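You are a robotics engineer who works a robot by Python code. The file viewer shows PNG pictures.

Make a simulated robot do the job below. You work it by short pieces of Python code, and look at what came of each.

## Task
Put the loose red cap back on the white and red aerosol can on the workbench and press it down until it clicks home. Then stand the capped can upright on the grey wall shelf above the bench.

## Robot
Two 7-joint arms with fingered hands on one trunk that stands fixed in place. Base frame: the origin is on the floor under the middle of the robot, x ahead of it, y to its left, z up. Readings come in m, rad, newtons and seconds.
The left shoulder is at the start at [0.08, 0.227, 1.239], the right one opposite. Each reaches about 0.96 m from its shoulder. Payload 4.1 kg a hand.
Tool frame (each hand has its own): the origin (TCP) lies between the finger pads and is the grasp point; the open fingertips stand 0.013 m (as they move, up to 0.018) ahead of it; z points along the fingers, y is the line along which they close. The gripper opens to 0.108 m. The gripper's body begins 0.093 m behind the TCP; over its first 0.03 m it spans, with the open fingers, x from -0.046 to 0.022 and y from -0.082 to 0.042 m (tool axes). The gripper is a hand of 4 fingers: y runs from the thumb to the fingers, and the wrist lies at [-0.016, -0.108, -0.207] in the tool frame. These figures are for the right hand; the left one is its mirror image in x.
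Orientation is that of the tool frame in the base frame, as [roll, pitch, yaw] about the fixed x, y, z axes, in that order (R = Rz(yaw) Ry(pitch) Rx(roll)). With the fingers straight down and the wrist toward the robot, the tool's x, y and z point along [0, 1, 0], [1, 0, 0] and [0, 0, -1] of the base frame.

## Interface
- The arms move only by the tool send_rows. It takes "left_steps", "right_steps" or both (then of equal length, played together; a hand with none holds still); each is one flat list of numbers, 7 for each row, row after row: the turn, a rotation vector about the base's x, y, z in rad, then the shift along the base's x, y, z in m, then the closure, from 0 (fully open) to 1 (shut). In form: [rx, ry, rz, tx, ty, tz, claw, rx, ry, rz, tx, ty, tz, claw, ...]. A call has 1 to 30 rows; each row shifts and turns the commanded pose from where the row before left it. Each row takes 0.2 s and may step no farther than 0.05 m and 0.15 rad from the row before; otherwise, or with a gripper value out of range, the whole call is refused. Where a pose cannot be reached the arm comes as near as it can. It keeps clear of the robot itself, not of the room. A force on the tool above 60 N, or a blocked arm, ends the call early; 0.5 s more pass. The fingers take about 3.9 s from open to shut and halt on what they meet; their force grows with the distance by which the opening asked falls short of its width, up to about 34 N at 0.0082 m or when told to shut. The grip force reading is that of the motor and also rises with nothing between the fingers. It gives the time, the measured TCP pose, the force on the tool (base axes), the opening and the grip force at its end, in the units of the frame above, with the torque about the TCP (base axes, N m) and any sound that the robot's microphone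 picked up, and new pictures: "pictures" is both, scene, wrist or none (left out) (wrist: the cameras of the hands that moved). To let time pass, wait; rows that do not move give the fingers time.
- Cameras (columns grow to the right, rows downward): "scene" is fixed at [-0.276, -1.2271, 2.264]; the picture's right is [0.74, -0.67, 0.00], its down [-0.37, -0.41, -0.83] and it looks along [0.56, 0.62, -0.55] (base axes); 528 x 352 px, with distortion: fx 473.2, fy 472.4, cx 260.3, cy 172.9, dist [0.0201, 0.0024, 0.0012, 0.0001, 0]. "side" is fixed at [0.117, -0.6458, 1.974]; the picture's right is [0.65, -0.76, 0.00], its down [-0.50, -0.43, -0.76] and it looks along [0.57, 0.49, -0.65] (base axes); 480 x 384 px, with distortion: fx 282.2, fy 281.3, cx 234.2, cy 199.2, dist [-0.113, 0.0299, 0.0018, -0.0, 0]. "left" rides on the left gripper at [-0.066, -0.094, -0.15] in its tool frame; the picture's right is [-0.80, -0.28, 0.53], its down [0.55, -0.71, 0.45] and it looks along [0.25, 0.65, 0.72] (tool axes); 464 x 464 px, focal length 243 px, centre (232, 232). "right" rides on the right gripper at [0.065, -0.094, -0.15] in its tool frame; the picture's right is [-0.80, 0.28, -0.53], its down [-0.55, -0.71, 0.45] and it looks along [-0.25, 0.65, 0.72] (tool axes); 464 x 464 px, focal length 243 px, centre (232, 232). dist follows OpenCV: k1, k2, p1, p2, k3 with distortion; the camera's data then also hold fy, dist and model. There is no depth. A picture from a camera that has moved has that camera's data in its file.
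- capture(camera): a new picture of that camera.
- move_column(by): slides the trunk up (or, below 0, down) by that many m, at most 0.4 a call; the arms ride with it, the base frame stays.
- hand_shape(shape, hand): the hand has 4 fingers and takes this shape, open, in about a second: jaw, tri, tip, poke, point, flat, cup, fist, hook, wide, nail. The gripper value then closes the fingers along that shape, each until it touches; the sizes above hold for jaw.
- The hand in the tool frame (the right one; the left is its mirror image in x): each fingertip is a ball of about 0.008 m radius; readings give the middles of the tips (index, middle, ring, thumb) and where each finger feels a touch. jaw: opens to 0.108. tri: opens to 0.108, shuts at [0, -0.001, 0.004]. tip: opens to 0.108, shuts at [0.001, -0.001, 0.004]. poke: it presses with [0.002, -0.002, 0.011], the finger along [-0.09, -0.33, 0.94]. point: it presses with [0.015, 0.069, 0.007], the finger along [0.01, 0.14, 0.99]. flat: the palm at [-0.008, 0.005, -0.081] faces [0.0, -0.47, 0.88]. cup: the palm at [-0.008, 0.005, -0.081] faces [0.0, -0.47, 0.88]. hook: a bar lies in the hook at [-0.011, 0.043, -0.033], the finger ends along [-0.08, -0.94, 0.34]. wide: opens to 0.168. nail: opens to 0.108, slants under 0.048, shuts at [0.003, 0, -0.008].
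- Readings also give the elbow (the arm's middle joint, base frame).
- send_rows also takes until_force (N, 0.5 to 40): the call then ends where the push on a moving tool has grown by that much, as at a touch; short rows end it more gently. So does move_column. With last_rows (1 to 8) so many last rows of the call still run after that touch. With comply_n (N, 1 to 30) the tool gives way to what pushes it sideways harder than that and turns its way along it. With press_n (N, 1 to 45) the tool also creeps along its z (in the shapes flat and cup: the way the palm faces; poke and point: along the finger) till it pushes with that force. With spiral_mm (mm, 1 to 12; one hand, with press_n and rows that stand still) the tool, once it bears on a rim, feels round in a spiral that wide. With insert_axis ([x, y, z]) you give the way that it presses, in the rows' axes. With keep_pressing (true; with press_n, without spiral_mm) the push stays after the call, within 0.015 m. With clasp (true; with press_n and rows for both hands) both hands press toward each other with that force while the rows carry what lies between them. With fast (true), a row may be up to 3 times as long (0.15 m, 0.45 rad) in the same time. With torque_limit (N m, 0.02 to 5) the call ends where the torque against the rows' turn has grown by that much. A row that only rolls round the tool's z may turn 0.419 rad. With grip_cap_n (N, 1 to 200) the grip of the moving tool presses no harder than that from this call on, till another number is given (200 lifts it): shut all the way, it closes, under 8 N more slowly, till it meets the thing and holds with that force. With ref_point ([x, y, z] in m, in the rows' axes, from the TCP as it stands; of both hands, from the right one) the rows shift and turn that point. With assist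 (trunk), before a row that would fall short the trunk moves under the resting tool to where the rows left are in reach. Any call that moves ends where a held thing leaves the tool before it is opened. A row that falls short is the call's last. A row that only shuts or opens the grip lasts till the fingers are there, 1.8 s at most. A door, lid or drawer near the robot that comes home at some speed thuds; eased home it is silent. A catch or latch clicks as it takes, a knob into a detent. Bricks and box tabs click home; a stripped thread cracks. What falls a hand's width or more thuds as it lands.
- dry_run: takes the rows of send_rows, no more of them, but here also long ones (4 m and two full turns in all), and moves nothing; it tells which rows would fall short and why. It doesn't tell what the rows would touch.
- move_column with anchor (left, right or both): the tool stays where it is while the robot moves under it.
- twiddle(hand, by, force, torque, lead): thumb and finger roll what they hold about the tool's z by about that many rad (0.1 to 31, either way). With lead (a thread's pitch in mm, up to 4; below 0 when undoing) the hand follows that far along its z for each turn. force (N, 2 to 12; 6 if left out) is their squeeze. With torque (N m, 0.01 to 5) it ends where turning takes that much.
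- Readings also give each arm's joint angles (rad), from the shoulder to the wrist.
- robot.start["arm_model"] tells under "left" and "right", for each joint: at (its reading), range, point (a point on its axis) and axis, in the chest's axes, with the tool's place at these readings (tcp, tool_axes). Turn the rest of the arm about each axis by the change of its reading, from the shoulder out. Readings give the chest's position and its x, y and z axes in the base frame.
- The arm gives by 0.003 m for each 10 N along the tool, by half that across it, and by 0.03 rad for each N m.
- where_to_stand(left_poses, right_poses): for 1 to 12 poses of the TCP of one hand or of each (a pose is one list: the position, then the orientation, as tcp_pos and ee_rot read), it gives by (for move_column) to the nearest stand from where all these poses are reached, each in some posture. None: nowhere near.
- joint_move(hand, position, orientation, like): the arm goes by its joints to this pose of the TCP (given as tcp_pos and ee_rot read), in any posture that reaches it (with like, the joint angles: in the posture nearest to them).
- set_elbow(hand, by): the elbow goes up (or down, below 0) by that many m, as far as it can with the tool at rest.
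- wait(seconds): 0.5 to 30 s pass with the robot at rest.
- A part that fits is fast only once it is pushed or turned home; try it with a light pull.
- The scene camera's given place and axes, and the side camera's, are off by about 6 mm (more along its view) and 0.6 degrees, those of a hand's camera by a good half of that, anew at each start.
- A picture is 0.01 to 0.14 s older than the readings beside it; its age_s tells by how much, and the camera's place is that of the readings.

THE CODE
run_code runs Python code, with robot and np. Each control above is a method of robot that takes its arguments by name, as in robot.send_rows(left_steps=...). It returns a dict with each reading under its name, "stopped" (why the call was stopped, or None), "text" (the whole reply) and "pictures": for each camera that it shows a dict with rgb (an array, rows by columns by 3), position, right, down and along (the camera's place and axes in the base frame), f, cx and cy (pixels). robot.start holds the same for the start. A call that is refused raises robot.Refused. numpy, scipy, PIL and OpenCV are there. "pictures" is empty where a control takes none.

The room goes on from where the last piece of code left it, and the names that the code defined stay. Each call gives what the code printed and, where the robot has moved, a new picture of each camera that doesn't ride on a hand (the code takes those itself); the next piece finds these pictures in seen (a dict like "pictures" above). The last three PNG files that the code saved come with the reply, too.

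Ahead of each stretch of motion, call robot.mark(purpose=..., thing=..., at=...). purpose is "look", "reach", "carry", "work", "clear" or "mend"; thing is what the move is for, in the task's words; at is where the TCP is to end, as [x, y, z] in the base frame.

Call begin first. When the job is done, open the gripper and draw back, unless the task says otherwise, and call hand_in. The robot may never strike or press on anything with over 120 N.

Request:
begin()

```text
The code runs in /workdir/runs/start0.
time: 0.0
left_tcp_pos: [0.488, 0.0082, 1.6566]
left_ee_rot: [-3.139, -0.001, 1.57]
left_wrist_force: [-0.6, 0.7, 0.6]
left_moment: [-0.01, -0.04, 0.02]
left_grip_width: 0.1077
left_grasp_force: 0.1
left_shape: jaw
left_fingertips: [[-0.0083, 0.0603, 0.0043], [0.009, 0.0614, 0.0041], [0.028, 0.0617, -0.0004], [0.007, -0.0613, 0.0016]]
left_joint angles: [2.669, 0.51, -1.264, 0.668, 1.766, -2.012, 0.81]
left_elbow: [0.2453, 0.1725, 1.5815]
right_tcp_pos: [0.4232, -0.4512, 1.6081]
right_ee_rot: [-3.138, 0.0, 1.571]
right_wrist_force: [-1.1, -0.6, 0.5]
right_moment: [-0.02, 0.0, -0.03]
right_grip_width: 0.1077
right_grasp_force: 0.0
right_shape: jaw
right_fingertips: [[0.0089, 0.0614, 0.0037], [-0.0096, 0.0622, 0.0039], [-0.0281, 0.0622, 0.0003], [-0.0065, -0.0604, 0.002]]
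right_joint angles: [2.658, 0.468, 1.431, 1.192, 1.243, 2.012, 1.909]
right_elbow: [0.2493, -0.2207, 1.5855]
trunk travel left (down, up): [-0.707, 0.233]
chest position: [0.0027, -0.0013, 1.2001]
chest axes: [[1.0, 0.0, -0.0029], [0.0, 1.0, 0.0011], [0.0029, -0.0011, 1.0]]
at 0 s; pictures: scene, side
```

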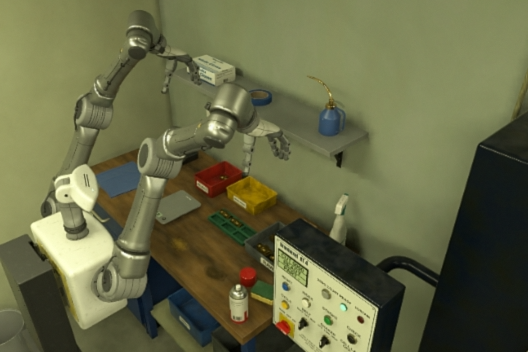

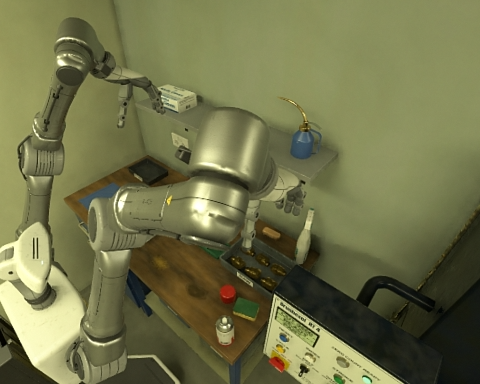

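```python
from PIL import Image
import cv2, json
print(robot.start.keys())
print(robot.start['arm_model'])
P={}
for c in ['scene','side','left','right']:
    r=robot.capture(camera=c)
    P[c]=r['pictures'][c]
    print(c,{k:v for k,v in P[c].items() if k!='rgb'})
def save(p,name,box=None,s=2):
    im=Image.fromarray(np.asarray(p['rgb']).astype(np.uint8))
    if box: im=im.crop(box)
    im=im.resize((int(im.width*s),int(im.height*s)),Image.BICUBIC); im.save(name)
save(P['scene'],'scene.png',s=3);save(P['left'],'left.png');save(P['right'],'right.png')
```

```text
dict_keys(['stopped', 'text', 'time', 'left_tcp_pos', 'left_ee_rot', 'left_wrist_force', 'left_moment', 'left_grip_width', 'left_grasp_force', 'left_shape', 'left_fingertips', 'left_joint angles', 'left_elbow', 'right_tcp_pos', 'right_ee_rot', 'right_wrist_force', 'right_moment', 'right_grip_width', 'right_grasp_force', 'right_shape', 'right_fingertips', 'right_joint angles', 'right_elbow', 'trunk travel left (down, up)', 'chest position', 'chest axes', 'pictures', 'arm_model'])
{'left': {'at': [2.66878, 0.51033, -1.26449, 0.66759, 1.76592, -2.01254, 0.81036], 'range': [[-1.15192, 2.96706], [-0.40143, 2.56563], [-2.56563, 2.56563], [0.03491, 2.51327], [-2.86234, 2.86234], [-2.00713, 2.00713], [-3.00197, 3.00197]], 'point': [[0.0665, 0.167, 0.0003], [0.0763, 0.2285, 0.0395], [0.1272, 0.2219, 0.1423], [0.2402, 0.1757, 0.383], [0.2784, 0.1299, 0.4757], [0.3693, 0.0281, 0.6655], [0.4025, 0.028, 0.6217]], 'axis': [[0.0008, -0.9557, -0.2945], [-0.8916, -0.1341, 0.4326], [-0.4427, 0.0569, -0.8949], [0.8788, -0.1705, -0.4456], [-0.2375, 0.6537, -0.7185], [-0.5764, -0.6902, -0.4375], [-0.6053, 0.001, 0.796]], 'slides': [False, False, False, False, False, False, False], 'tcp': [0.4784, 0.0116, 0.4591], 'tool_axes': [[-0.0004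, 1.0, -0.0016], [1.0, 0.0004, 0.0044], [0.0044, -0.0016, -1.0]]}, 'right': {'at': [2.65761, 0.46722, 1.43082, 1.19241, 1.24302, 2.01167, 1.91009], 'range': [[-1.15192, 2.96706], [-0.40143, 2.56563], [-2.56563, 2.56563], [0.03491, 2.51327], [-2.86234, 2.86234], [-2.00713, 2.00713], [-3.00197, 3.00197]], 'point': [[0.0665, -0.1643, 0.0007], [0.0765, -0.2258, 0.0399], [0.129, -0.2143, 0.1415], [0.2449, -0.2177, 0.3852], [0.2587, -0.2936, 0.4639], [0.3036, -0.4631, 0.6185], [0.3369, -0.4631, 0.5747]], 'axis': [[-0.0009, -0.955, 0.2966], [0.8864, -0.138, -0.4418], [0.4562, 0.0998, 0.8842], [0.8669, -0.2741, -0.4163], [-0.018, -0.8519, 0.5234], [0.7507, 0.3342, 0.5699], [0.6049, -0.0011, -0.7963]], 'slides': [False, False, False, False, False, False, False], 'tcp': [0.4126, -0.4472, 0.412], 'tool_axes': [[-0.0006, 1.0, -0.0017], [1.0, 0.0006, 0.0039], [0.0039, -0.0017, -1.0]]}}
scene {'position': array([-0.276 , -1.2271,  2.264 ]), 'right': array([ 0.7398, -0.6728,  0.    ]), 'down': array([-0.3713, -0.4082, -0.834 ]), 'along': array([ 0.5611,  0.617 , -0.5518]), 'f': 473.2, 'cx': 260.3, 'cy': 172.9, 'fy': 472.4, 'dist': array([0.0201, 0.0024, 0.0012, 0.0001, 0.    ]), 'model': 'radial', 'age_s': 0.08}
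side {'position': array([ 0.117 , -0.6458,  1.974 ]), 'right': array([ 0.6525, -0.7578,  0.    ]), 'down': array([-0.4961, -0.4271, -0.756 ]), 'along': array([ 0.5729,  0.4933, -0.6546]), 'f': 282.2, 'cx': 234.2, 'cy': 199.2, 'fy': 281.3, 'dist': array([-0.113 ,  0.0299,  0.0018, -0.    ,  0.    ]), 'model': 'radial', 'age_s': 0.073}
left {'position': array([ 0.3938, -0.0568,  1.8048]), 'right': array([-0.2839, -0.7975, -0.5323]), 'down': array([-0.7078,  0.5488, -0.4448]), 'along': array([ 0.6469,  0.2505, -0.7203]), 'f': 243.3, 'cx': 232.0, 'cy': 232.0, 'age_s': 0.036}
right {'position': array([ 0.3283, -0.3866,  1.7593]), 'right': array([ 0.2849, -0.7976,  0.5316]), 'down': array([-0.7063, -0.5496, -0.4462]), 'along': array([ 0.648 , -0.2483, -0.72  ]), 'f': 243.3, 'cx': 232.0, 'cy': 232.0, 'age_s': 0.014}
at 0 s; pictures: scene.png, left.png, right.png
```

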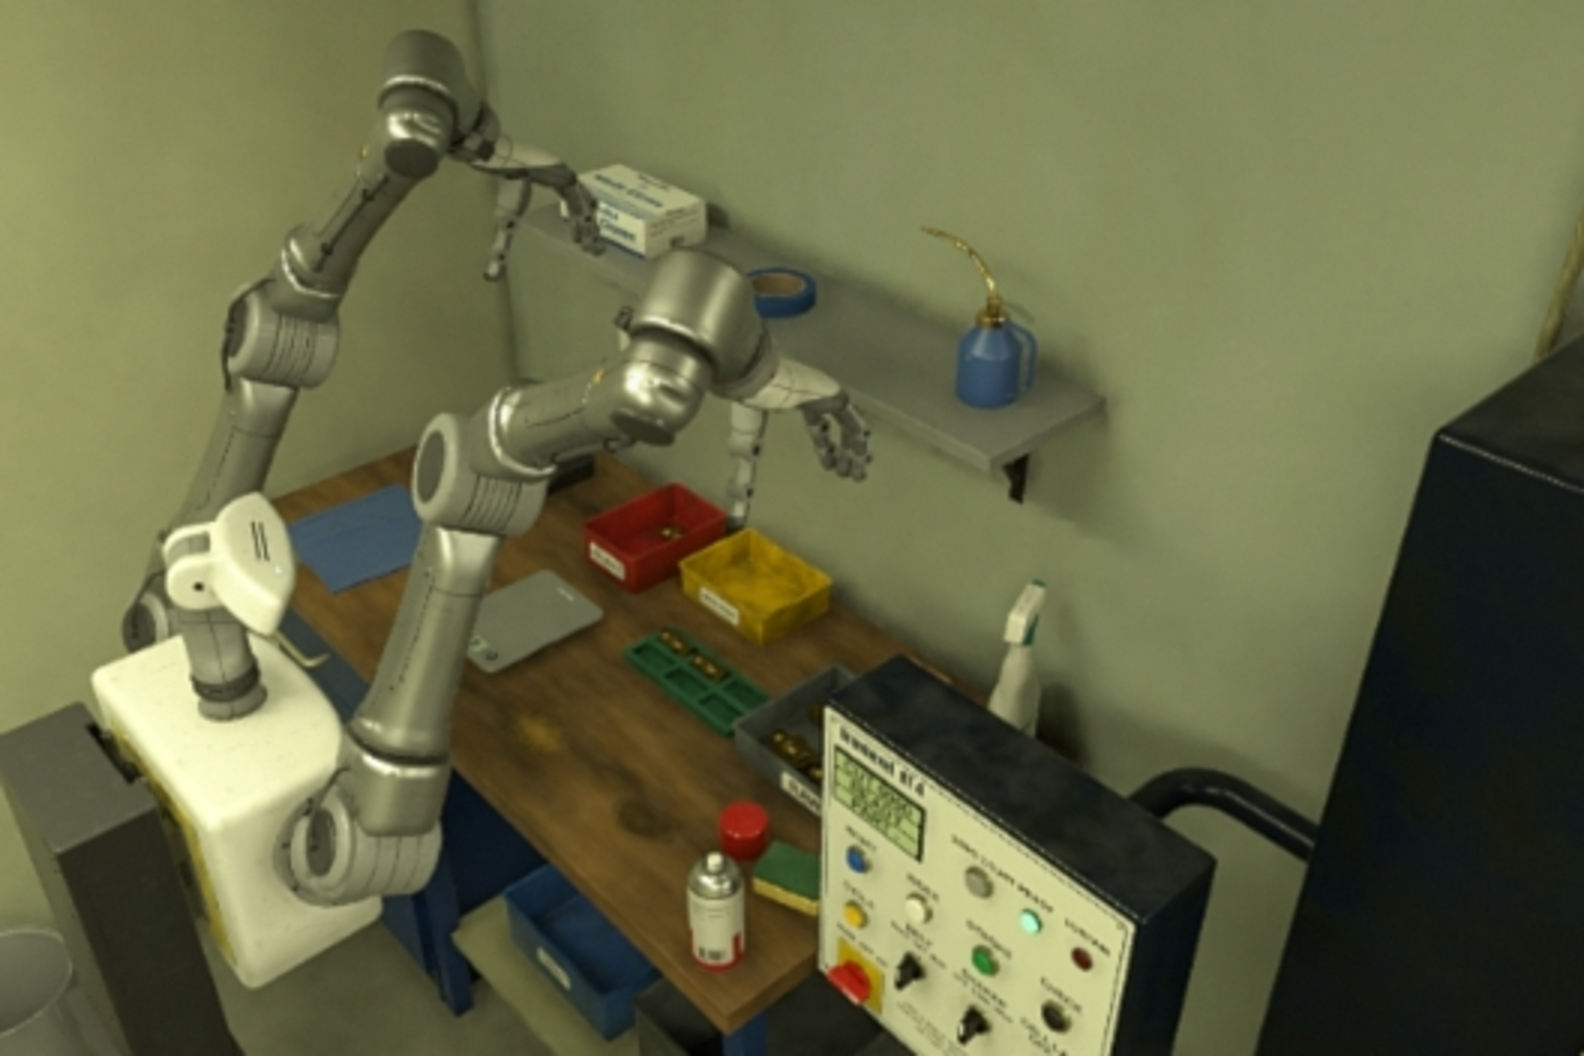

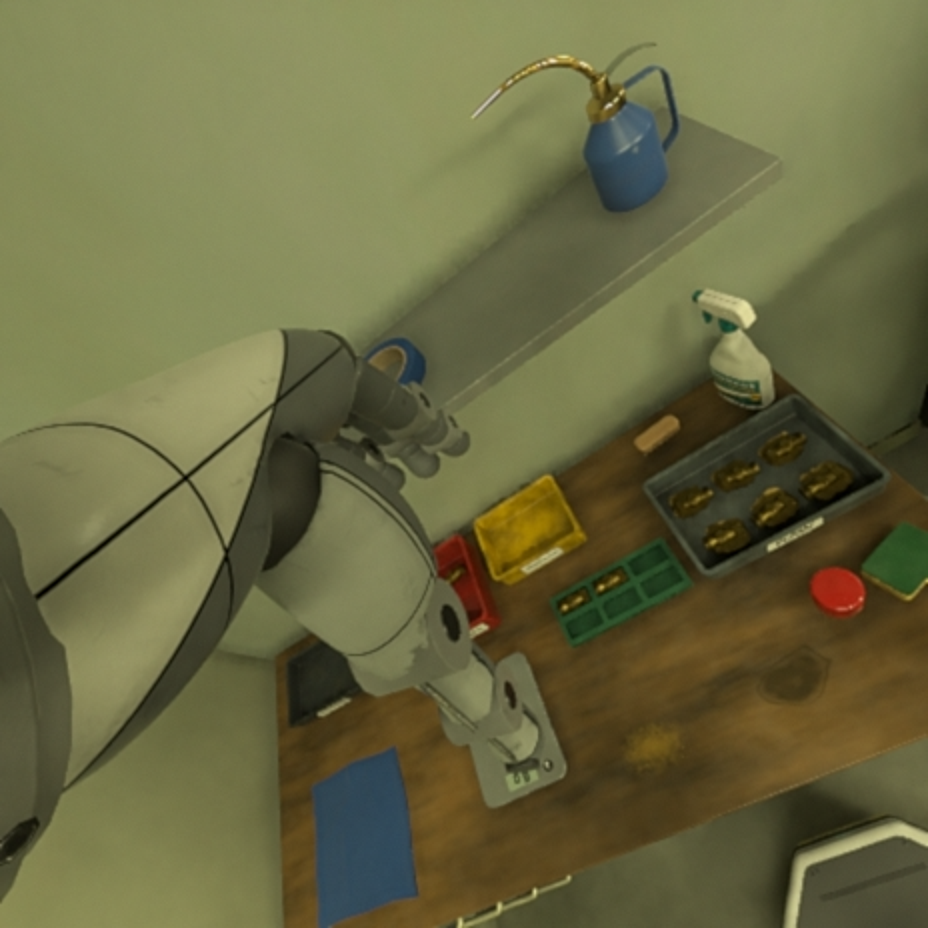

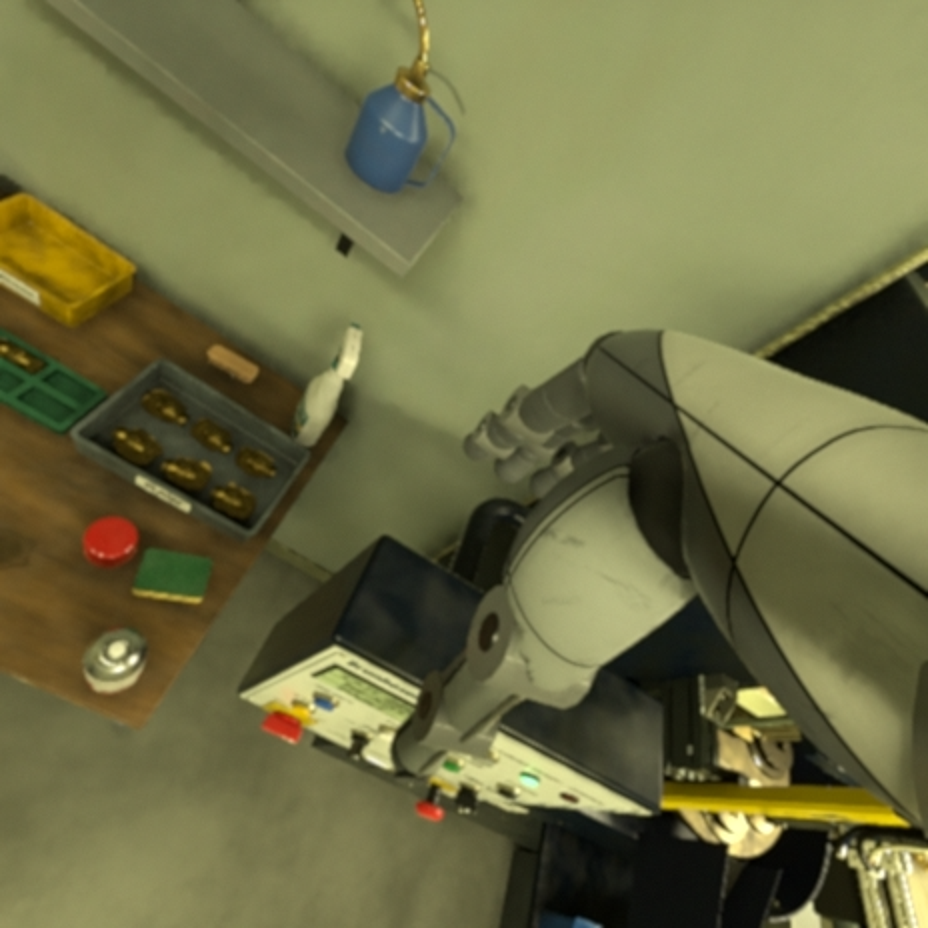

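```python
def avgcap(c,n=6):
    ps=[robot.capture(camera=c)['pictures'][c] for _ in range(n)]
    p=dict(ps[-1]); p['rgb']=np.mean([np.asarray(q['rgb'],float) for q in ps],0); return p
for c in P: P[c]=avgcap(c)
def ray(p,u,v):
    fx=p['f'];fy=p.get('fy',fx)
    if 'dist' in p:
        K=np.array([[fx,0,p['cx']],[0,fy,p['cy']],[0,0,1.]])
        x,y=cv2.undistortPoints(np.array([[[u,v]]],float),K,np.array(p['dist'],float))[0,0]
    else: x=(u-p['cx'])/fx;y=(v-p['cy'])/fy
    d=x*np.array(p['right'])+y*np.array(p['down'])+np.array(p['along'])
    return np.array(p['position']),d/np.linalg.norm(d)
def proj(p,X):
    X=np.atleast_2d(X)-np.array(p['position'])
    x=X@p['right']/(X@p['along']);y=X@p['down']/(X@p['along'])
    if 'dist' in p:
        k1,k2,p1,p2,k3=p['dist'];r2=x*x+y*y;f=1+k1*r2+k2*r2*r2
        x,y=x*f+2*p1*x*y+p2*(r2+2*x*x),y*f+p1*(r2+2*y*y)+2*p2*x*y
    return np.stack([p['cx']+p['f']*x,p['cy']+p.get('fy',p['f'])*y],-1)
def tri(obs):
    A=np.zeros((3,3));b=np.zeros(3)
    for p,u,v in obs:
        o,d=ray(p,u,v);M=np.eye(3)-np.outer(d,d);A+=M;b+=M@o
    X=np.linalg.solve(A,b)
    return X.round(4),[ (proj(p,X)[0]-[u,v]).round(1) for p,u,v in obs]
def onz(p,u,v,z):
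    o,d=ray(p,u,v);return (o+d*(z-o[2])/d[2]).round(4)
from PIL import ImageDraw
def crop(p,box,s=8,step=10):
    im=Image.fromarray(np.clip(p['rgb'],0,255).astype(np.uint8)).crop(box)
    im=im.resize((im.width*s,im.height*s),Image.BICUBIC)
    d=ImageDraw.Draw(im)
    for u in range((box[0]//step+1)*step,box[2],step):
        x=(u-box[0]+.5)*s; d.line([x,0,x,8],fill='white'); d.text((x+2,8),str(u),fill='white')
    for v in range((box[1]//step+1)*step,box[3],step):
        y=(v-box[1]+.5)*s; d.line([0,y,8,y],fill='white'); d.text((10,y-5),str(v),fill='white')
    return im
crop(P['scene'],(205,250,295,345),10).save('a.png')
crop(P['side'],(195,270,285,365),10).save('b.png')
crop(P['right'],(20,245,140,375),8).save('c.png')
```

```text
at 0 s; pictures: a.png, b.png, c.png
```

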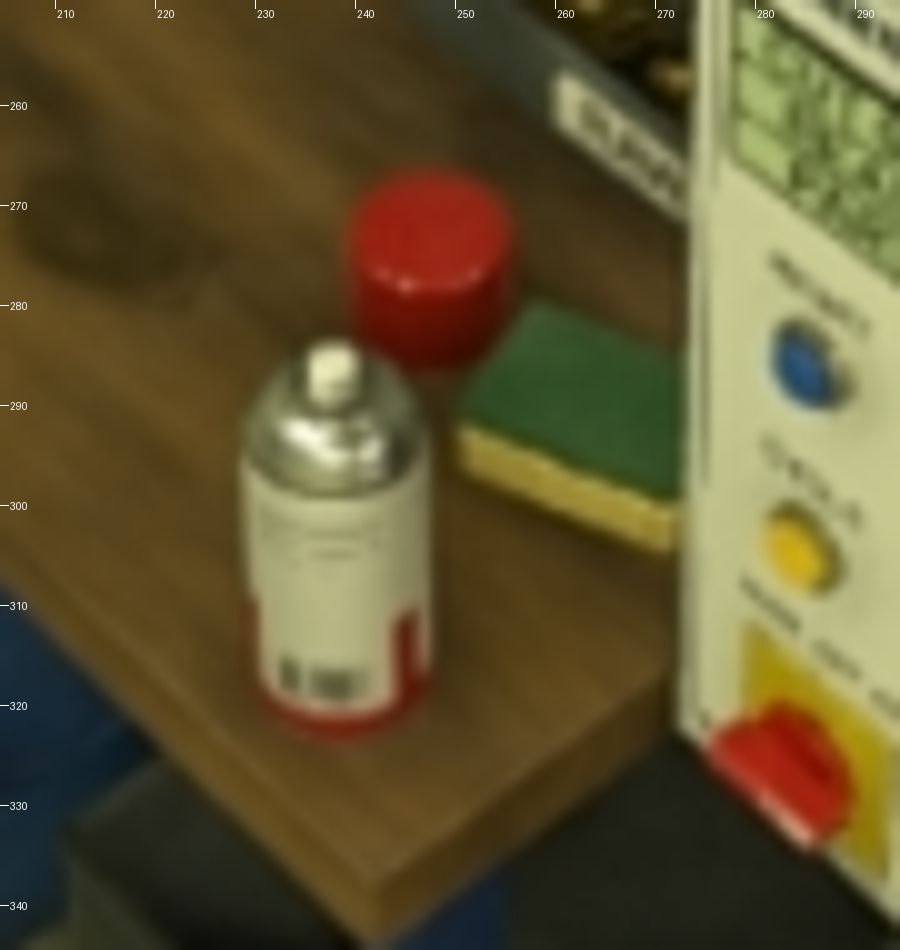

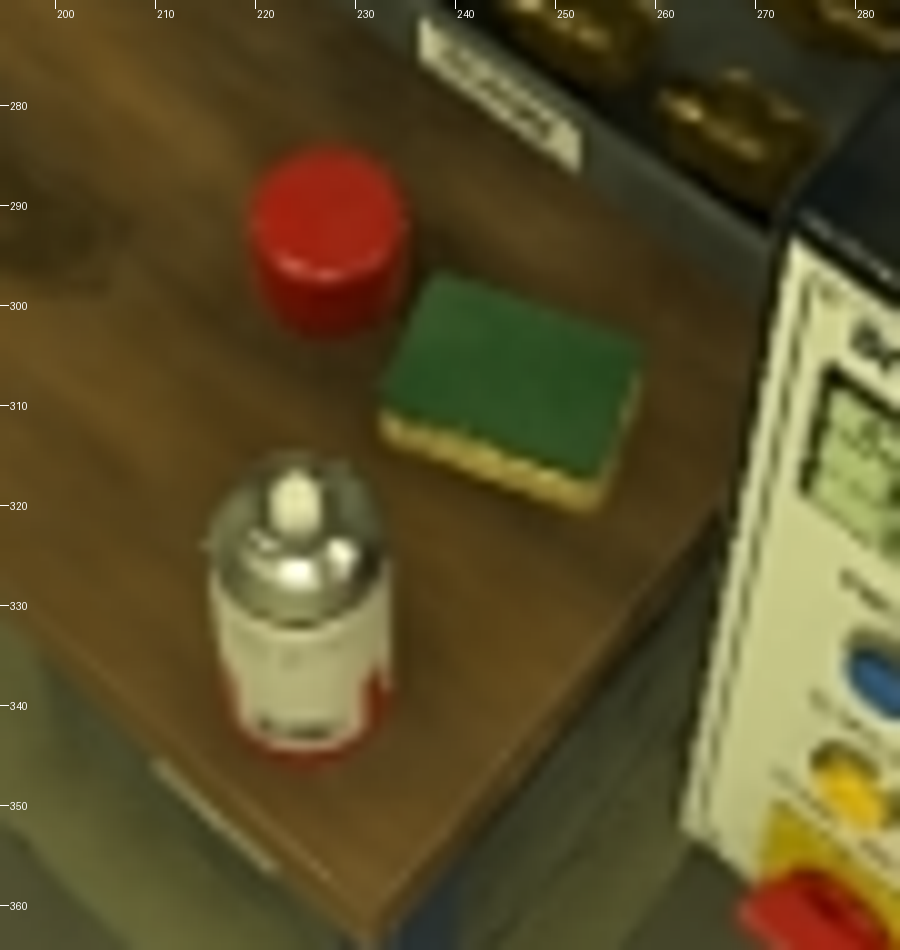

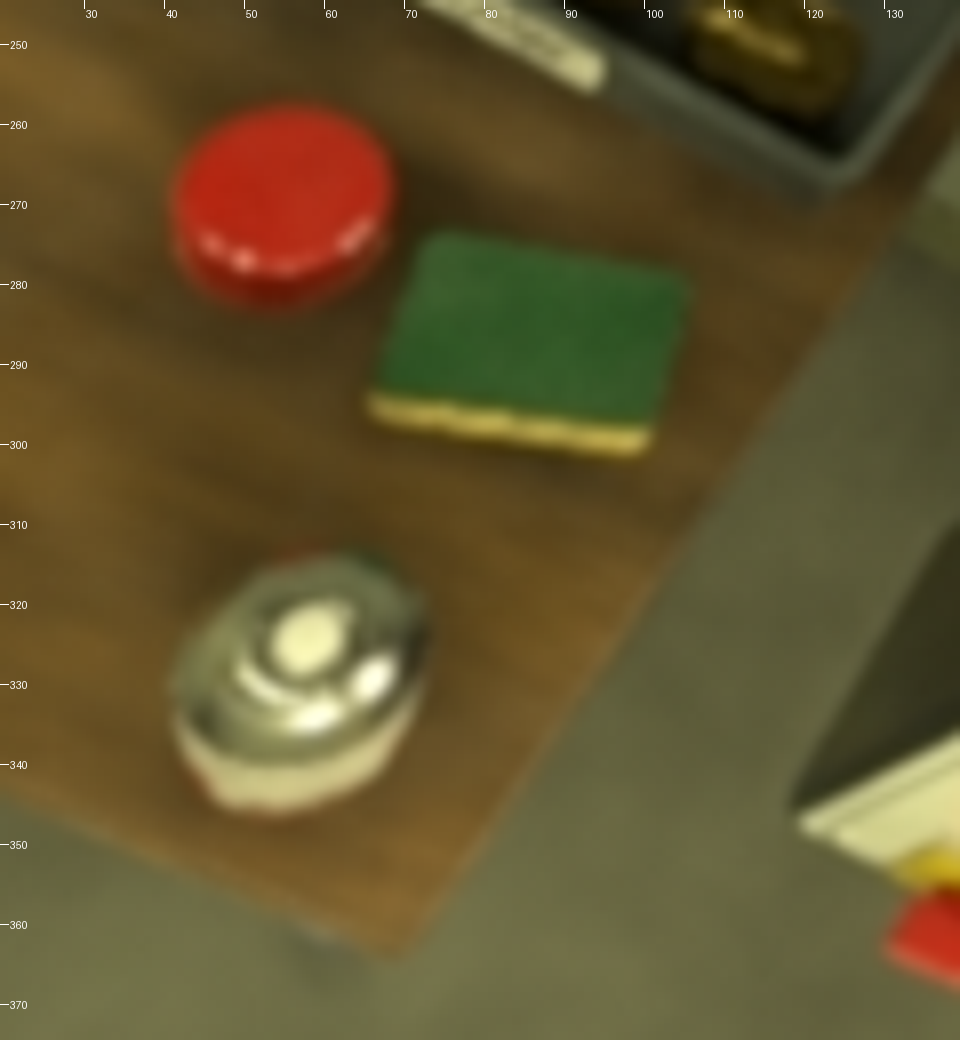

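```python
S,D,L,R_=P['scene'],P['side'],P['left'],P['right']
print('cap top',tri([(S,247.4,272.5),(D,227.2,290.8),(R_,54.8,268.3),(L,419,295.5)]))
print('nozzle top',tri([(S,237.8,285),(D,224,318.3),(R_,58.3,323.6)]))
print('bench corner',tri([(S,242,338),(D,231.3,361.5),(R_,69.5,364)]))
print('shelf corner front',tri([(S,330,153),(R_,203.5,131.5),(L,390,80)]))
print('panel corner',tri([(S,275,235),(D,273,292),(R_,167,320)]))
crop(L,(330,20,464,130),7).save('a.png')
crop(R_,(150,20,260,150),7).save('b.png')
crop(S,(230,60,390,180),7).save('c.png')
```

```text
cap top (array([ 0.5704, -0.2127,  0.9252]), [array([-1.6,  0.3]), array([-0.8,  0.3]), array([ 2.4, -0.3]), array([-0.8, -1.5])])
nozzle top (array([ 0.4338, -0.3252,  1.0435]), [array([-1.3,  0.2]), array([-0.4,  0.1]), array([ 2.8, -1.3])])
bench corner (array([ 0.3836, -0.4   ,  0.8774]), [array([-1.5,  0.3]), array([-0.5, -0. ]), array([ 2.8, -1.4])])
shelf corner front (array([ 0.8383, -0.3519,  1.4217]), [array([-1.3,  0. ]), array([1.9, 2. ]), array([-2.4, -0.2])])
panel corner (array([ 0.4565, -0.48  ,  1.355 ]), [array([-1.2,  0.3]), array([0.4, 0.4]), array([ 1.4, -1.6])])
at 0 s; pictures: a.png, b.png, c.png
```

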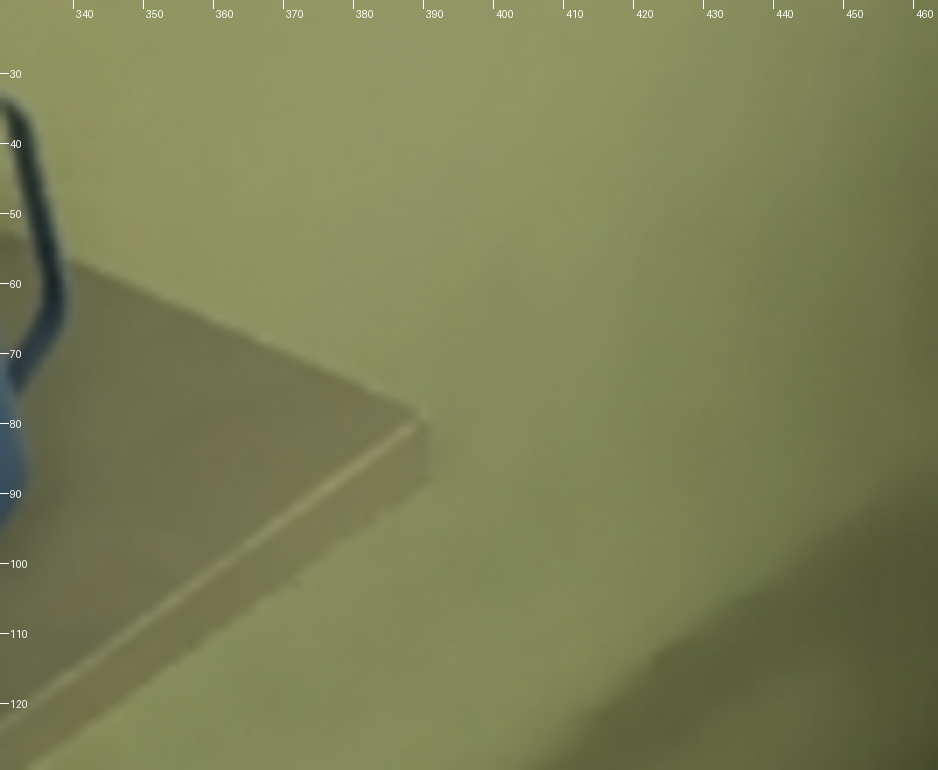

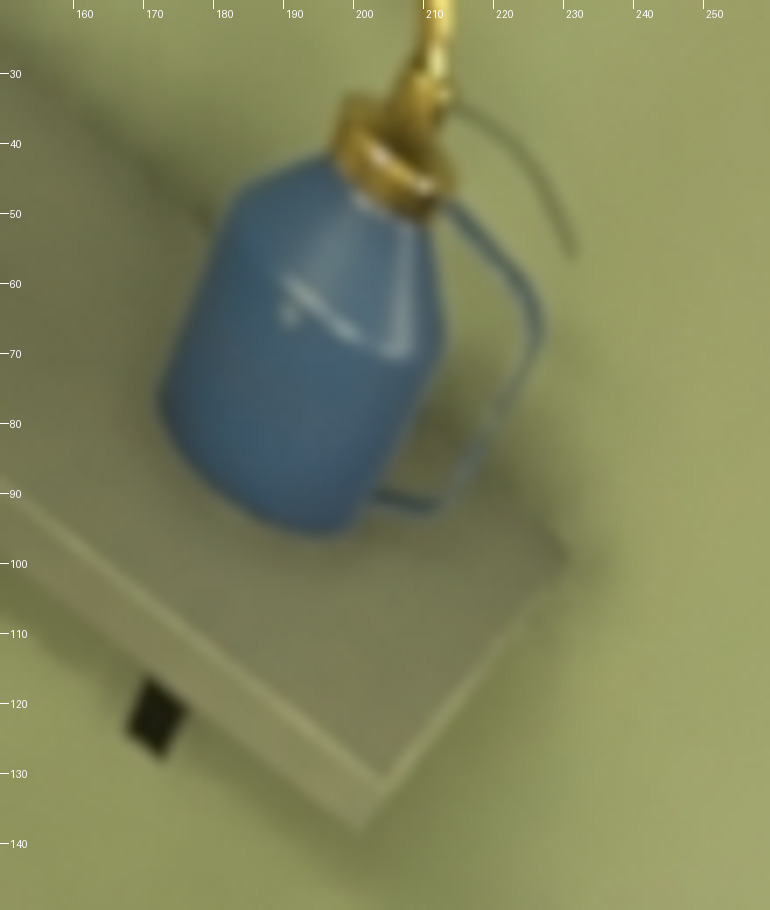

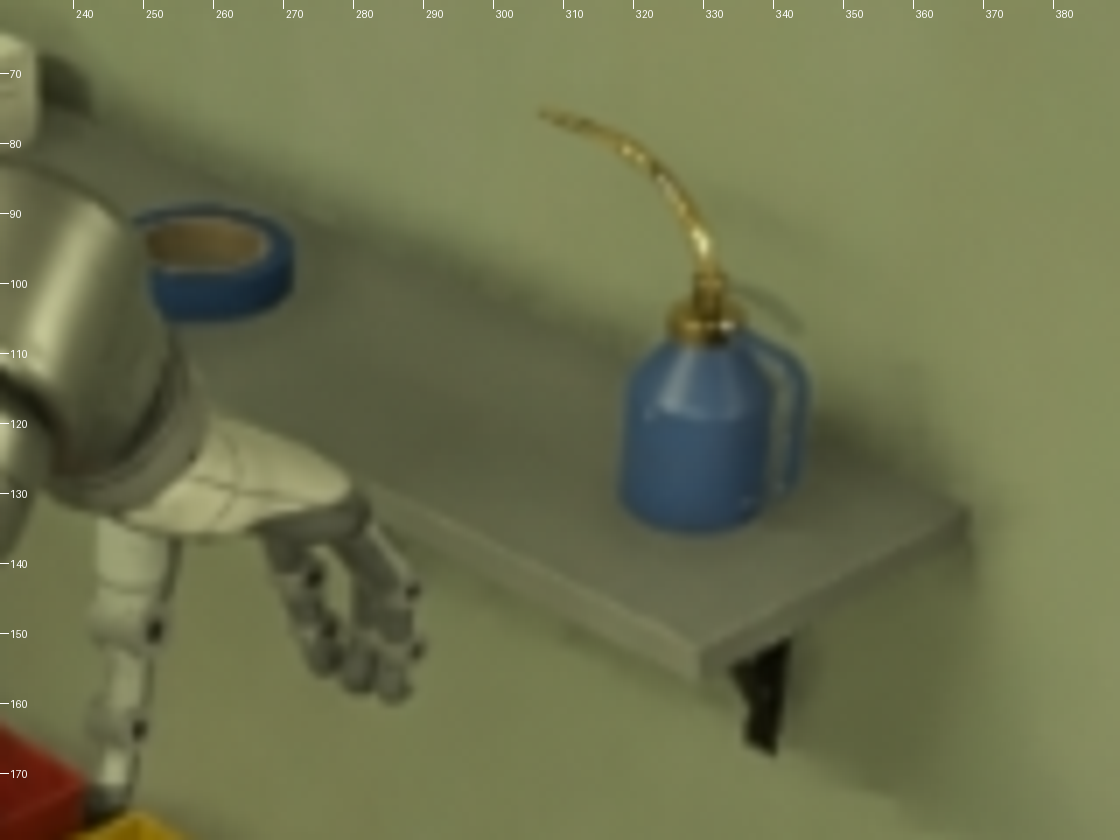

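```python
crop(L,(310,170,464,330),7).save('a.png')
crop(D,(200,80,440,384),4,20).save('b.png')
crop(R_,(0,150,260,400),4,20).save('c.png')
```

```text
at 0 s; pictures: a.png, b.png, c.png
```

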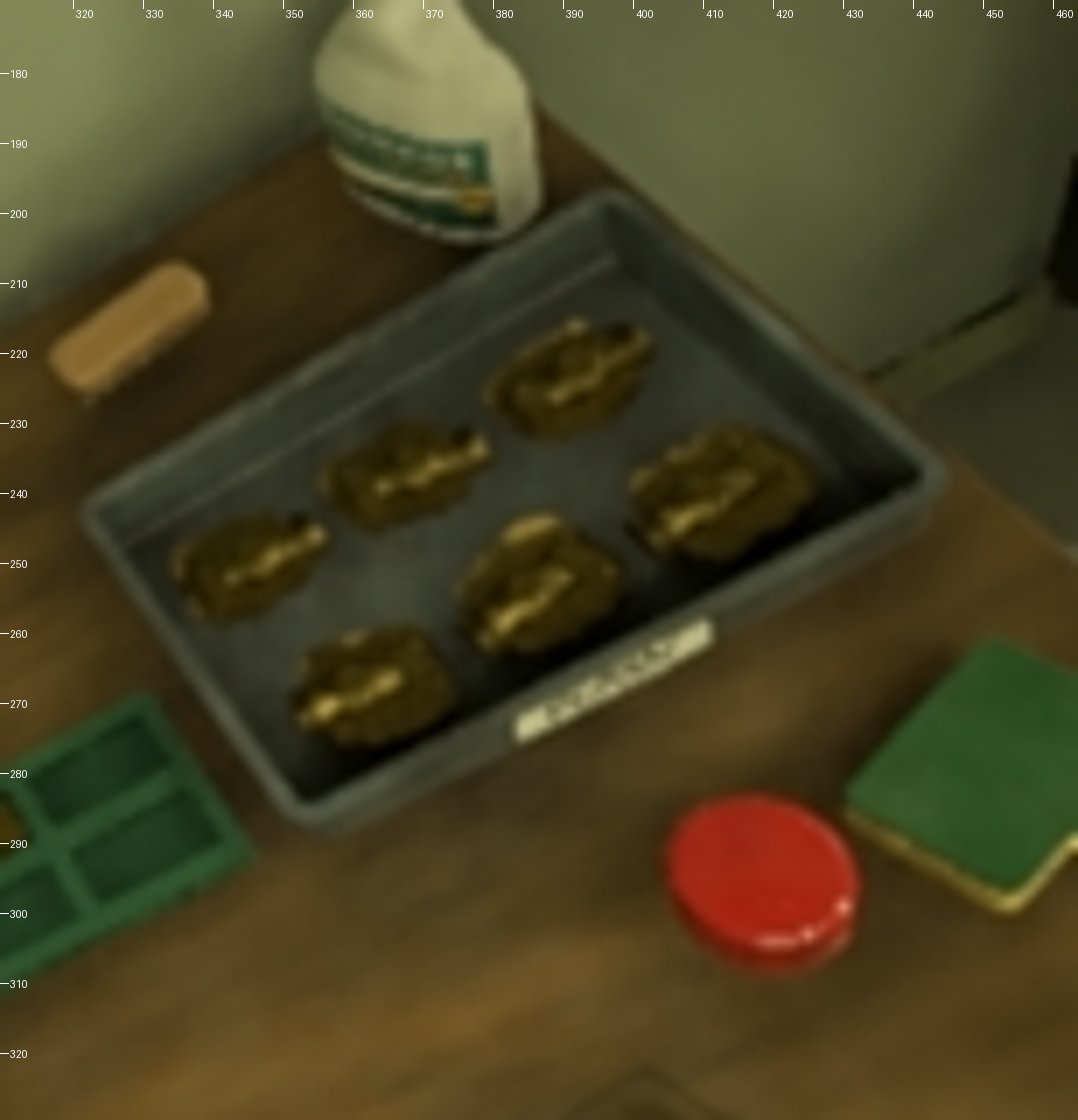

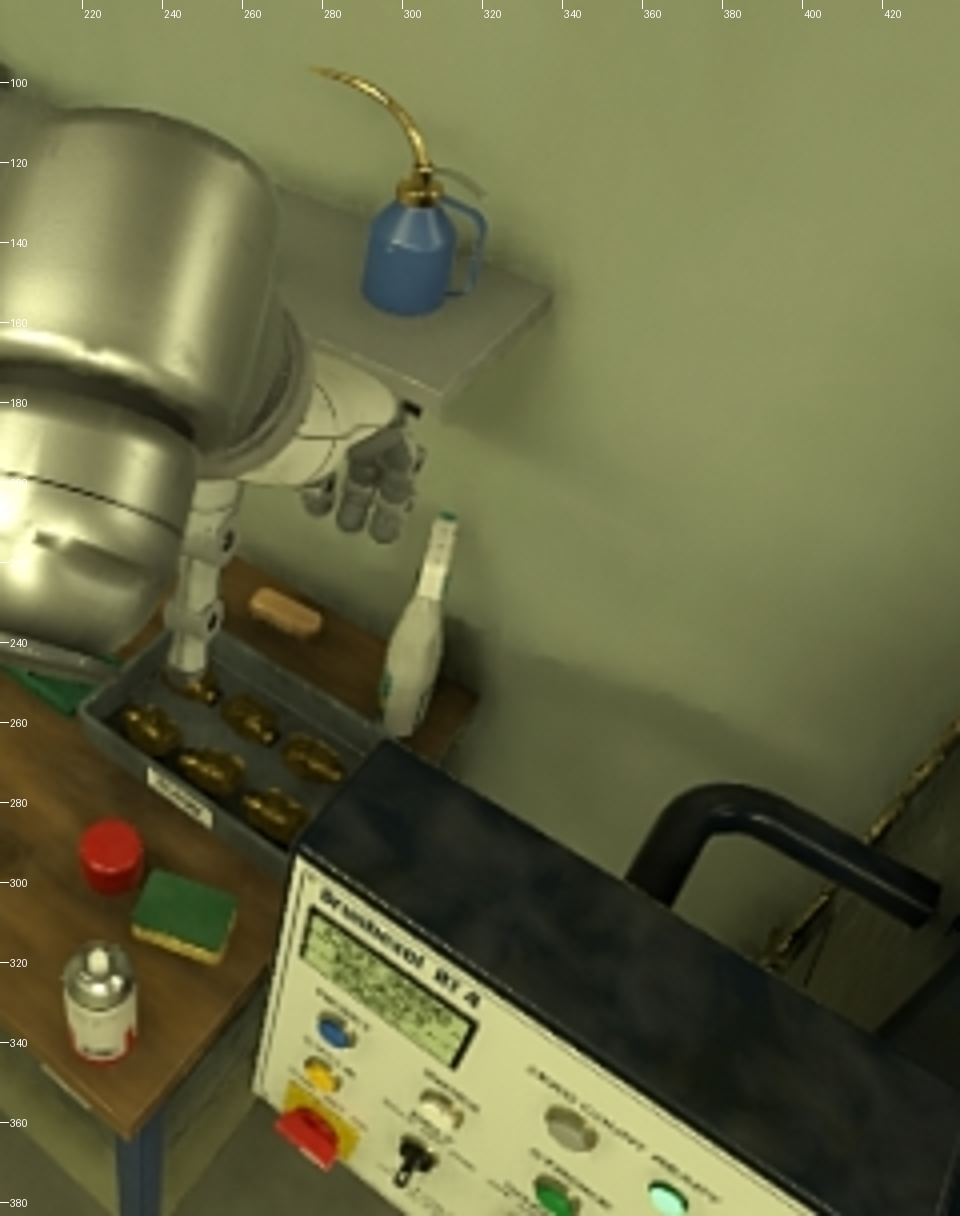

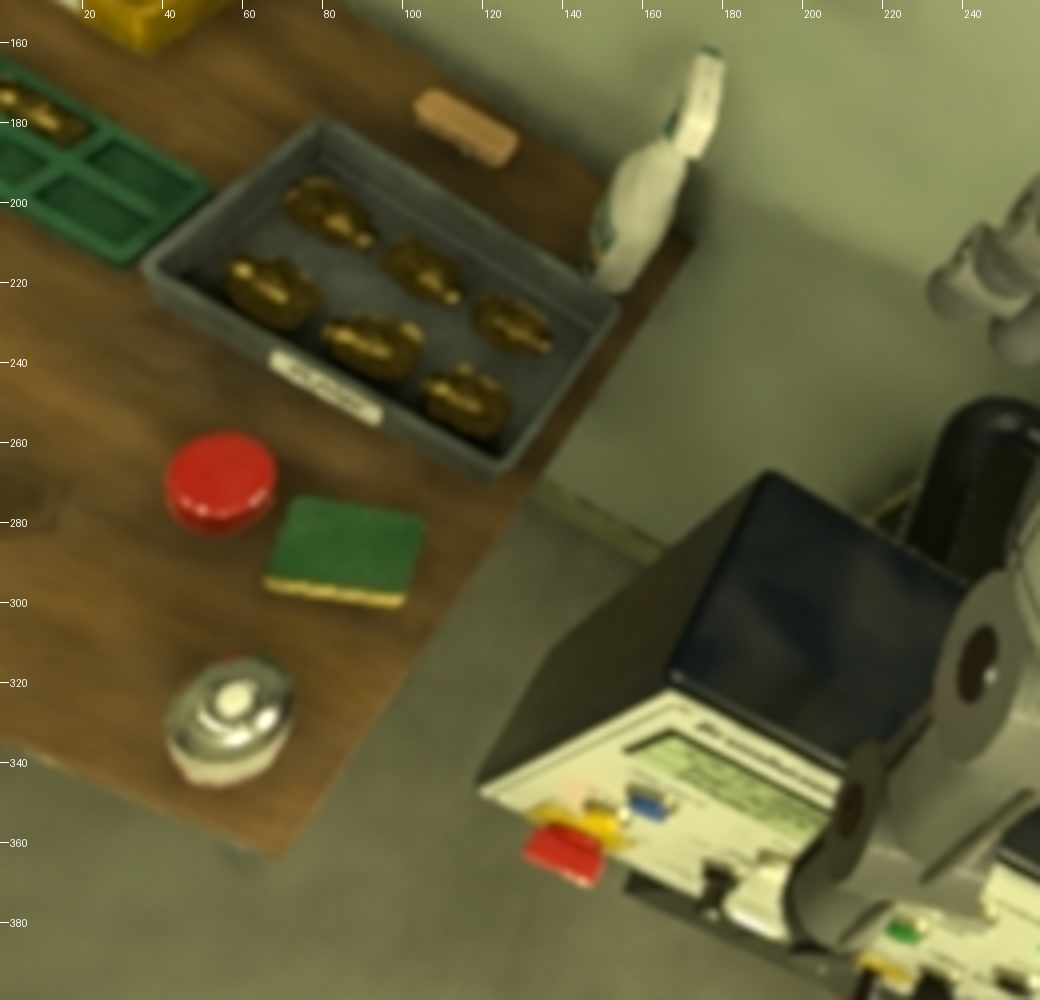

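```python
from scipy.spatial.transform import Rotation as Rot, Slerp
from scipy.optimize import least_squares
np.set_printoptions(precision=4,suppress=True,linewidth=160)
obs={
'cap':dict(scene=(247.4,272.5),side=(227.2,290.8),right=(54.8,268.3),left=(418.5,294.3)),
'noz':dict(scene=(237.8,285),side=(224,318.3),right=(58.3,323.6)),
'benchc':dict(scene=(242,338),side=(231.3,361.5),right=(69.5,364)),
'shelfF':dict(scene=(329.3,152.4),side=(309.5,178),right=(204,131.3),left=(390.3,79.2)),
'shelfB':dict(scene=(367.5,132),side=(337,152.3),right=(231,99.5)),
'panelT':dict(scene=(275,234),side=(273.3,290.5),right=(167.5,319)),
'panelB':dict(scene=(272.3,322),side=(262.8,352),right=(119,347.3)),
'panelTB':dict(scene=(300,218),side=(296,264),right=(191.5,267)),
'spout':dict(scene=(306.5,75.5),side=(276.5,96.8),left=(235.5,59)),
'sp1':dict(scene=(257.8,279.3),side=(238,296.5),right=(72.5,273.2),left=(430.3,283.5)),
'sp2':dict(side=(258.6,304),right=(106,279),left=(451,260.3)),
'sp3':dict(scene=(271.5,300.3),side=(254.3,317.8),right=(100.7,298)),
'sp4':dict(scene=(250.2,291.3),side=(232.3,310),right=(65.5,293.3),left=(453.8,297.5)),
'trayFL':dict(scene=(245,241),side=(219.3,257.3),right=(34.5,215.5),left=(352,287)),
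'trayFR':dict(right=(124.5,268),left=(445,237.5)),
'trayBL':dict(right=(80,178.5),left=(321,242.5)),
'brush':dict(side=(271,231.8),right=(116,181),left=(328,215.8)),
'label':dict(side=(244.5,278.8),right=(81,246.3),left=(397.2,266.7)),
'redsw':dict(scene=(282.5,327),side=(276,364),right=(141,363)),
'oilneck':dict(scene=(330.5,105.5),side=(304.2,127),right=(205.7,42.5),left=(302.8,51)),
}
cams=['scene','side','left','right']
def adj(p,d):
    q=dict(p);Rm=Rot.from_rotvec(d[:3]).as_matrix()
    for k in('right','down','along'): q[k]=Rm@np.array(p[k])
    q['position']=np.array(p['position'])+d[3:];return q
names=list(obs)
X0=np.array([tri([(P[c],*uv) for c,uv in obs[n].items()])[0] for n in names])
def res(v):
    d=v[:24].reshape(4,6);X=v[24:].reshape(-1,3);r=[]
    Q={c:adj(P[c],d[i]) for i,c in enumerate(cams)}
    for n,x in zip(names,X):
        for c,uv in obs[n].items(): r+=list((proj(Q[c],x)[0]-uv)/0.6)
    for i in range(4):
        k=1 if i<2 else .6
        r+=list(d[i,:3]/(0.007*k))+list(d[i,3:]/(0.005*k))
    return np.array(r)
sol=least_squares(res,np.r_[np.zeros(24),X0.ravel()],loss='soft_l1')
dd=sol.x[:24].reshape(4,6);print(dd, sol.cost)
XX=dict(zip(names,sol.x[24:].reshape(-1,3)))
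Q={c:adj(P[c],dd[i]) for i,c in enumerate(cams)}
for n in names: print(n,XX[n],[ (proj(Q[c],XX[n])[0]-uv).round(1).tolist() for c,uv in obs[n].items()])
zs=XX['shelfF'][2]
print('tape',onz(Q['scene'],259,94.5,zs+.03),onz(Q['left'],196,183,zs+.03))
print('shelf edge',onz(Q['left'],222,203,zs),onz(Q['right'],35,0,zs))
def Rside(psi,pitch=0):
    z=np.array([np.cos(psi),np.sin(psi),0]);x=np.array([0,0,1.]);y=np.cross(z,x)
    return np.c_[x,y,z]@Rot.from_rotvec([0,-pitch,0]).as_matrix()
def Rdown(a):
    y=np.array([np.cos(a),np.sin(a),0]);z=np.array([0,0,-1.]);return np.c_[np.cross(y,z),y,z]
def eul(Rm): return Rot.from_matrix(Rm).as_euler('xyz').tolist()
st=robot.start
Rr=Rot.from_euler('xyz',st['right_ee_rot']).as_matrix()
for psi in [0,20,40]:
    Rt=Rside(np.radians(psi))
    rv=Rot.from_matrix(Rt@Rr.T).as_rotvec()
    g=np.array([.434,-.325,.95]);pre=g-.1*Rt[:,2]
    r=robot.dry_run(right_steps=list(rv)+list(pre-st['right_tcp_pos'])+[0]+[0,0,0]+list(g-pre)+[0])
    print(psi,r)
```

```text
[[-0.0001  0.0007  0.0048 -0.0005  0.0009  0.0005]
 [ 0.0032  0.002   0.0026  0.0008 -0.0009 -0.0038]
 [ 0.0005  0.0015 -0.0001 -0.0002  0.0006  0.0025]
 [-0.0038 -0.002  -0.0023  0.0001 -0.0006 -0.0011]] 10.38216055257787
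cap [ 0.5684 -0.2125  0.9263] [[0.0, 0.1], [-0.1, 0.2], [-0.1, -0.3], [0.1, -0.2]]
noz [ 0.4302 -0.3259  1.0473] [[0.1, -0.1], [-0.0, 0.2], [-0.1, -0.0]]
benchc [ 0.3802 -0.4     0.8813] [[-0.3, -0.0], [-0.1, 0.2], [0.2, -0.1]]
shelfF [ 0.8294 -0.3508  1.4285] [[0.0, -0.2], [-0.1, -0.2], [-0.3, 0.7], [-0.2, -0.3]]
shelfB [ 1.0371 -0.3525  1.431 ] [[-0.2, 0.3], [0.4, 0.0], [-0.0, -0.2]]
panelT [ 0.4529 -0.4792  1.3631] [[0.0, -0.4], [0.3, 0.3], [-0.2, -0.0]]
panelB [ 0.4484 -0.4817  0.9827] [[0.4, 0.1], [-0.2, -0.3], [-0.1, 0.2]]
panelTB [ 0.5563 -0.478   1.3625] [[-0.4, 0.4], [-0.1, -0.0], [0.3, -0.2]]
spout [ 0.9384 -0.1281  1.6107] [[0.1, -0.1], [-0.1, 0.1], [0.0, -0.0]]
sp1 [ 0.582  -0.2579  0.9157] [[0.1, -0.0], [-0.4, -0.0], [0.2, 0.1], [-0.0, 0.0]]
sp2 [ 0.6137 -0.3445  0.9128] [[0.3, -0.1], [-0.4, 0.2], [-0.0, -0.2]]
sp3 [ 0.5572 -0.3655  0.908 ] [[0.8, -0.1], [0.0, -0.1], [-0.4, 0.3]]
sp4 [ 0.5258 -0.2783  0.9078] [[0.1, -0.1], [0.0, -0.1], [0.1, 0.1], [-0.1, 0.2]]
trayFL [ 0.6727 -0.0708  0.9323] [[-0.8, 0.1], [-0.1, -0.4], [0.3, 0.2], [-0.1, -0.1]]
trayFR [ 0.6701 -0.3729  0.9323] [[0.4, -0.4], [0.1, 0.6]]
trayBL [ 0.8696 -0.0721  0.9364] [[0.0, -0.0], [0.0, 0.0]]
brush [ 0.9637 -0.1547  0.919 ] [[0.1, 0.2], [0.2, -0.7], [0.2, 0.4]]
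label [ 0.6692 -0.2224  0.9097] [[-0.2, -0.0], [0.1, 0.1], [-0.0, -0.1]]
redsw [ 0.4303 -0.5446  1.0312] [[-0.1, 0.1], [0.3, -0.4], [-0.1, 0.1]]
oilneck [ 0.9379 -0.2507  1.5347] [[0.0, -0.1], [-0.0, 0.3], [0.0, -0.0], [-0.0, -0.0]]
tape [0.9255 0.117  1.4585] [0.9176 0.1067 1.4585]
shelf edge [0.8285 0.0717 1.4285] [0.8252 0.0288 1.4285]
0 {'stopped': None, 'text': "right hand would fall short: row 1, 2 (row 1: the arm would meet the robot's body; short by 0.54 m and 1.676 rad; another posture of the arm reaches the last pose; with assist the robot looks for a place from which the rows are in reach)\nright fingertips at the last pose, as now bent (base frame): [[0.435, -0.384, 0.96], [0.435, -0.385, 0.941], [0.431, -0.385, 0.923], [0.433, -0.262, 0.944]]", 'right hand would fall short': "row 1, 2 (row 1: the arm would meet the robot's body; short by 0.54 m and 1.676 rad; another posture of the arm reaches the last pose; with assist the robot looks for a place from which the rows are in reach)", 'right fingertips at the last pose, as now bent (base frame)': [[0.435, -0.384, 0.96], [0.435, -0.385, 0.941], [0.431, -0.385, 0.923], [0.433, -0.262, 0.944]], 'pictures': {}}
20 {'stopped': None, 'text': 'right hand would fall short: row 1, 2 (row 1: joint 1, 4 at its end (1 is at the shoulder); short by 0.399 m and 1.134 rad; another posture of the arm reaches the last pose; with assist the robot looks for a place from which the rows are in reach)\nright fingertips at the last pose, as now bent (base frame): [[0.455, -0.379, 0.96], [0.456, -0.38, 0.941], [0.452, -0.381, 0.923], [0.412, -0.265, 0.944]]', 'right hand would fall short': 'row 1, 2 (row 1: joint 1, 4 at its end (1 is at the shoulder); short by 0.399 m and 1.134 rad; another posture of the arm reaches the last pose;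 with assist the robot looks for a place from which the rows are in reach)', 'right fingertips at the last pose, as now bent (base frame)': [[0.455, -0.379, 0.96], [0.456, -0.38, 0.941], [0.452, -0.381, 0.923], [0.412, -0.265, 0.944]], 'pictures': {}}
40 {'stopped': None, 'text': 'right hand would fall short: row 1, 2 (row 1: joint 1, 4 at its end (1 is at the shoulder); short by 0.343 m and 0.908 rad; another posture of the arm reaches the last pose; with assist the robot looks for a place from which the rows are in reach)\nright fingertips at the last pose, as now bent (base frame): [[0.473, -0.367, 0.96], [0.474, -0.368, 0.941], [0.471, -0.371, 0.923], [0.393, -0.275, 0.944]]', 'right hand would fall short': 'row 1, 2 (row 1: joint 1, 4 at its end (1 is at the shoulder); short by 0.343 m and 0.908 rad; another posture of the arm reaches the last pose; with assist the robot looks for a place from which the rows are in reach)', 'right fingertips at the last pose, as now bent (base frame)': [[0.473, -0.367, 0.96], [0.474, -0.368, 0.941], [0.471, -0.371, 0.923], [0.393, -0.275, 0.944]], 'pictures': {}}
at 0 s; pictures: scene, side
```

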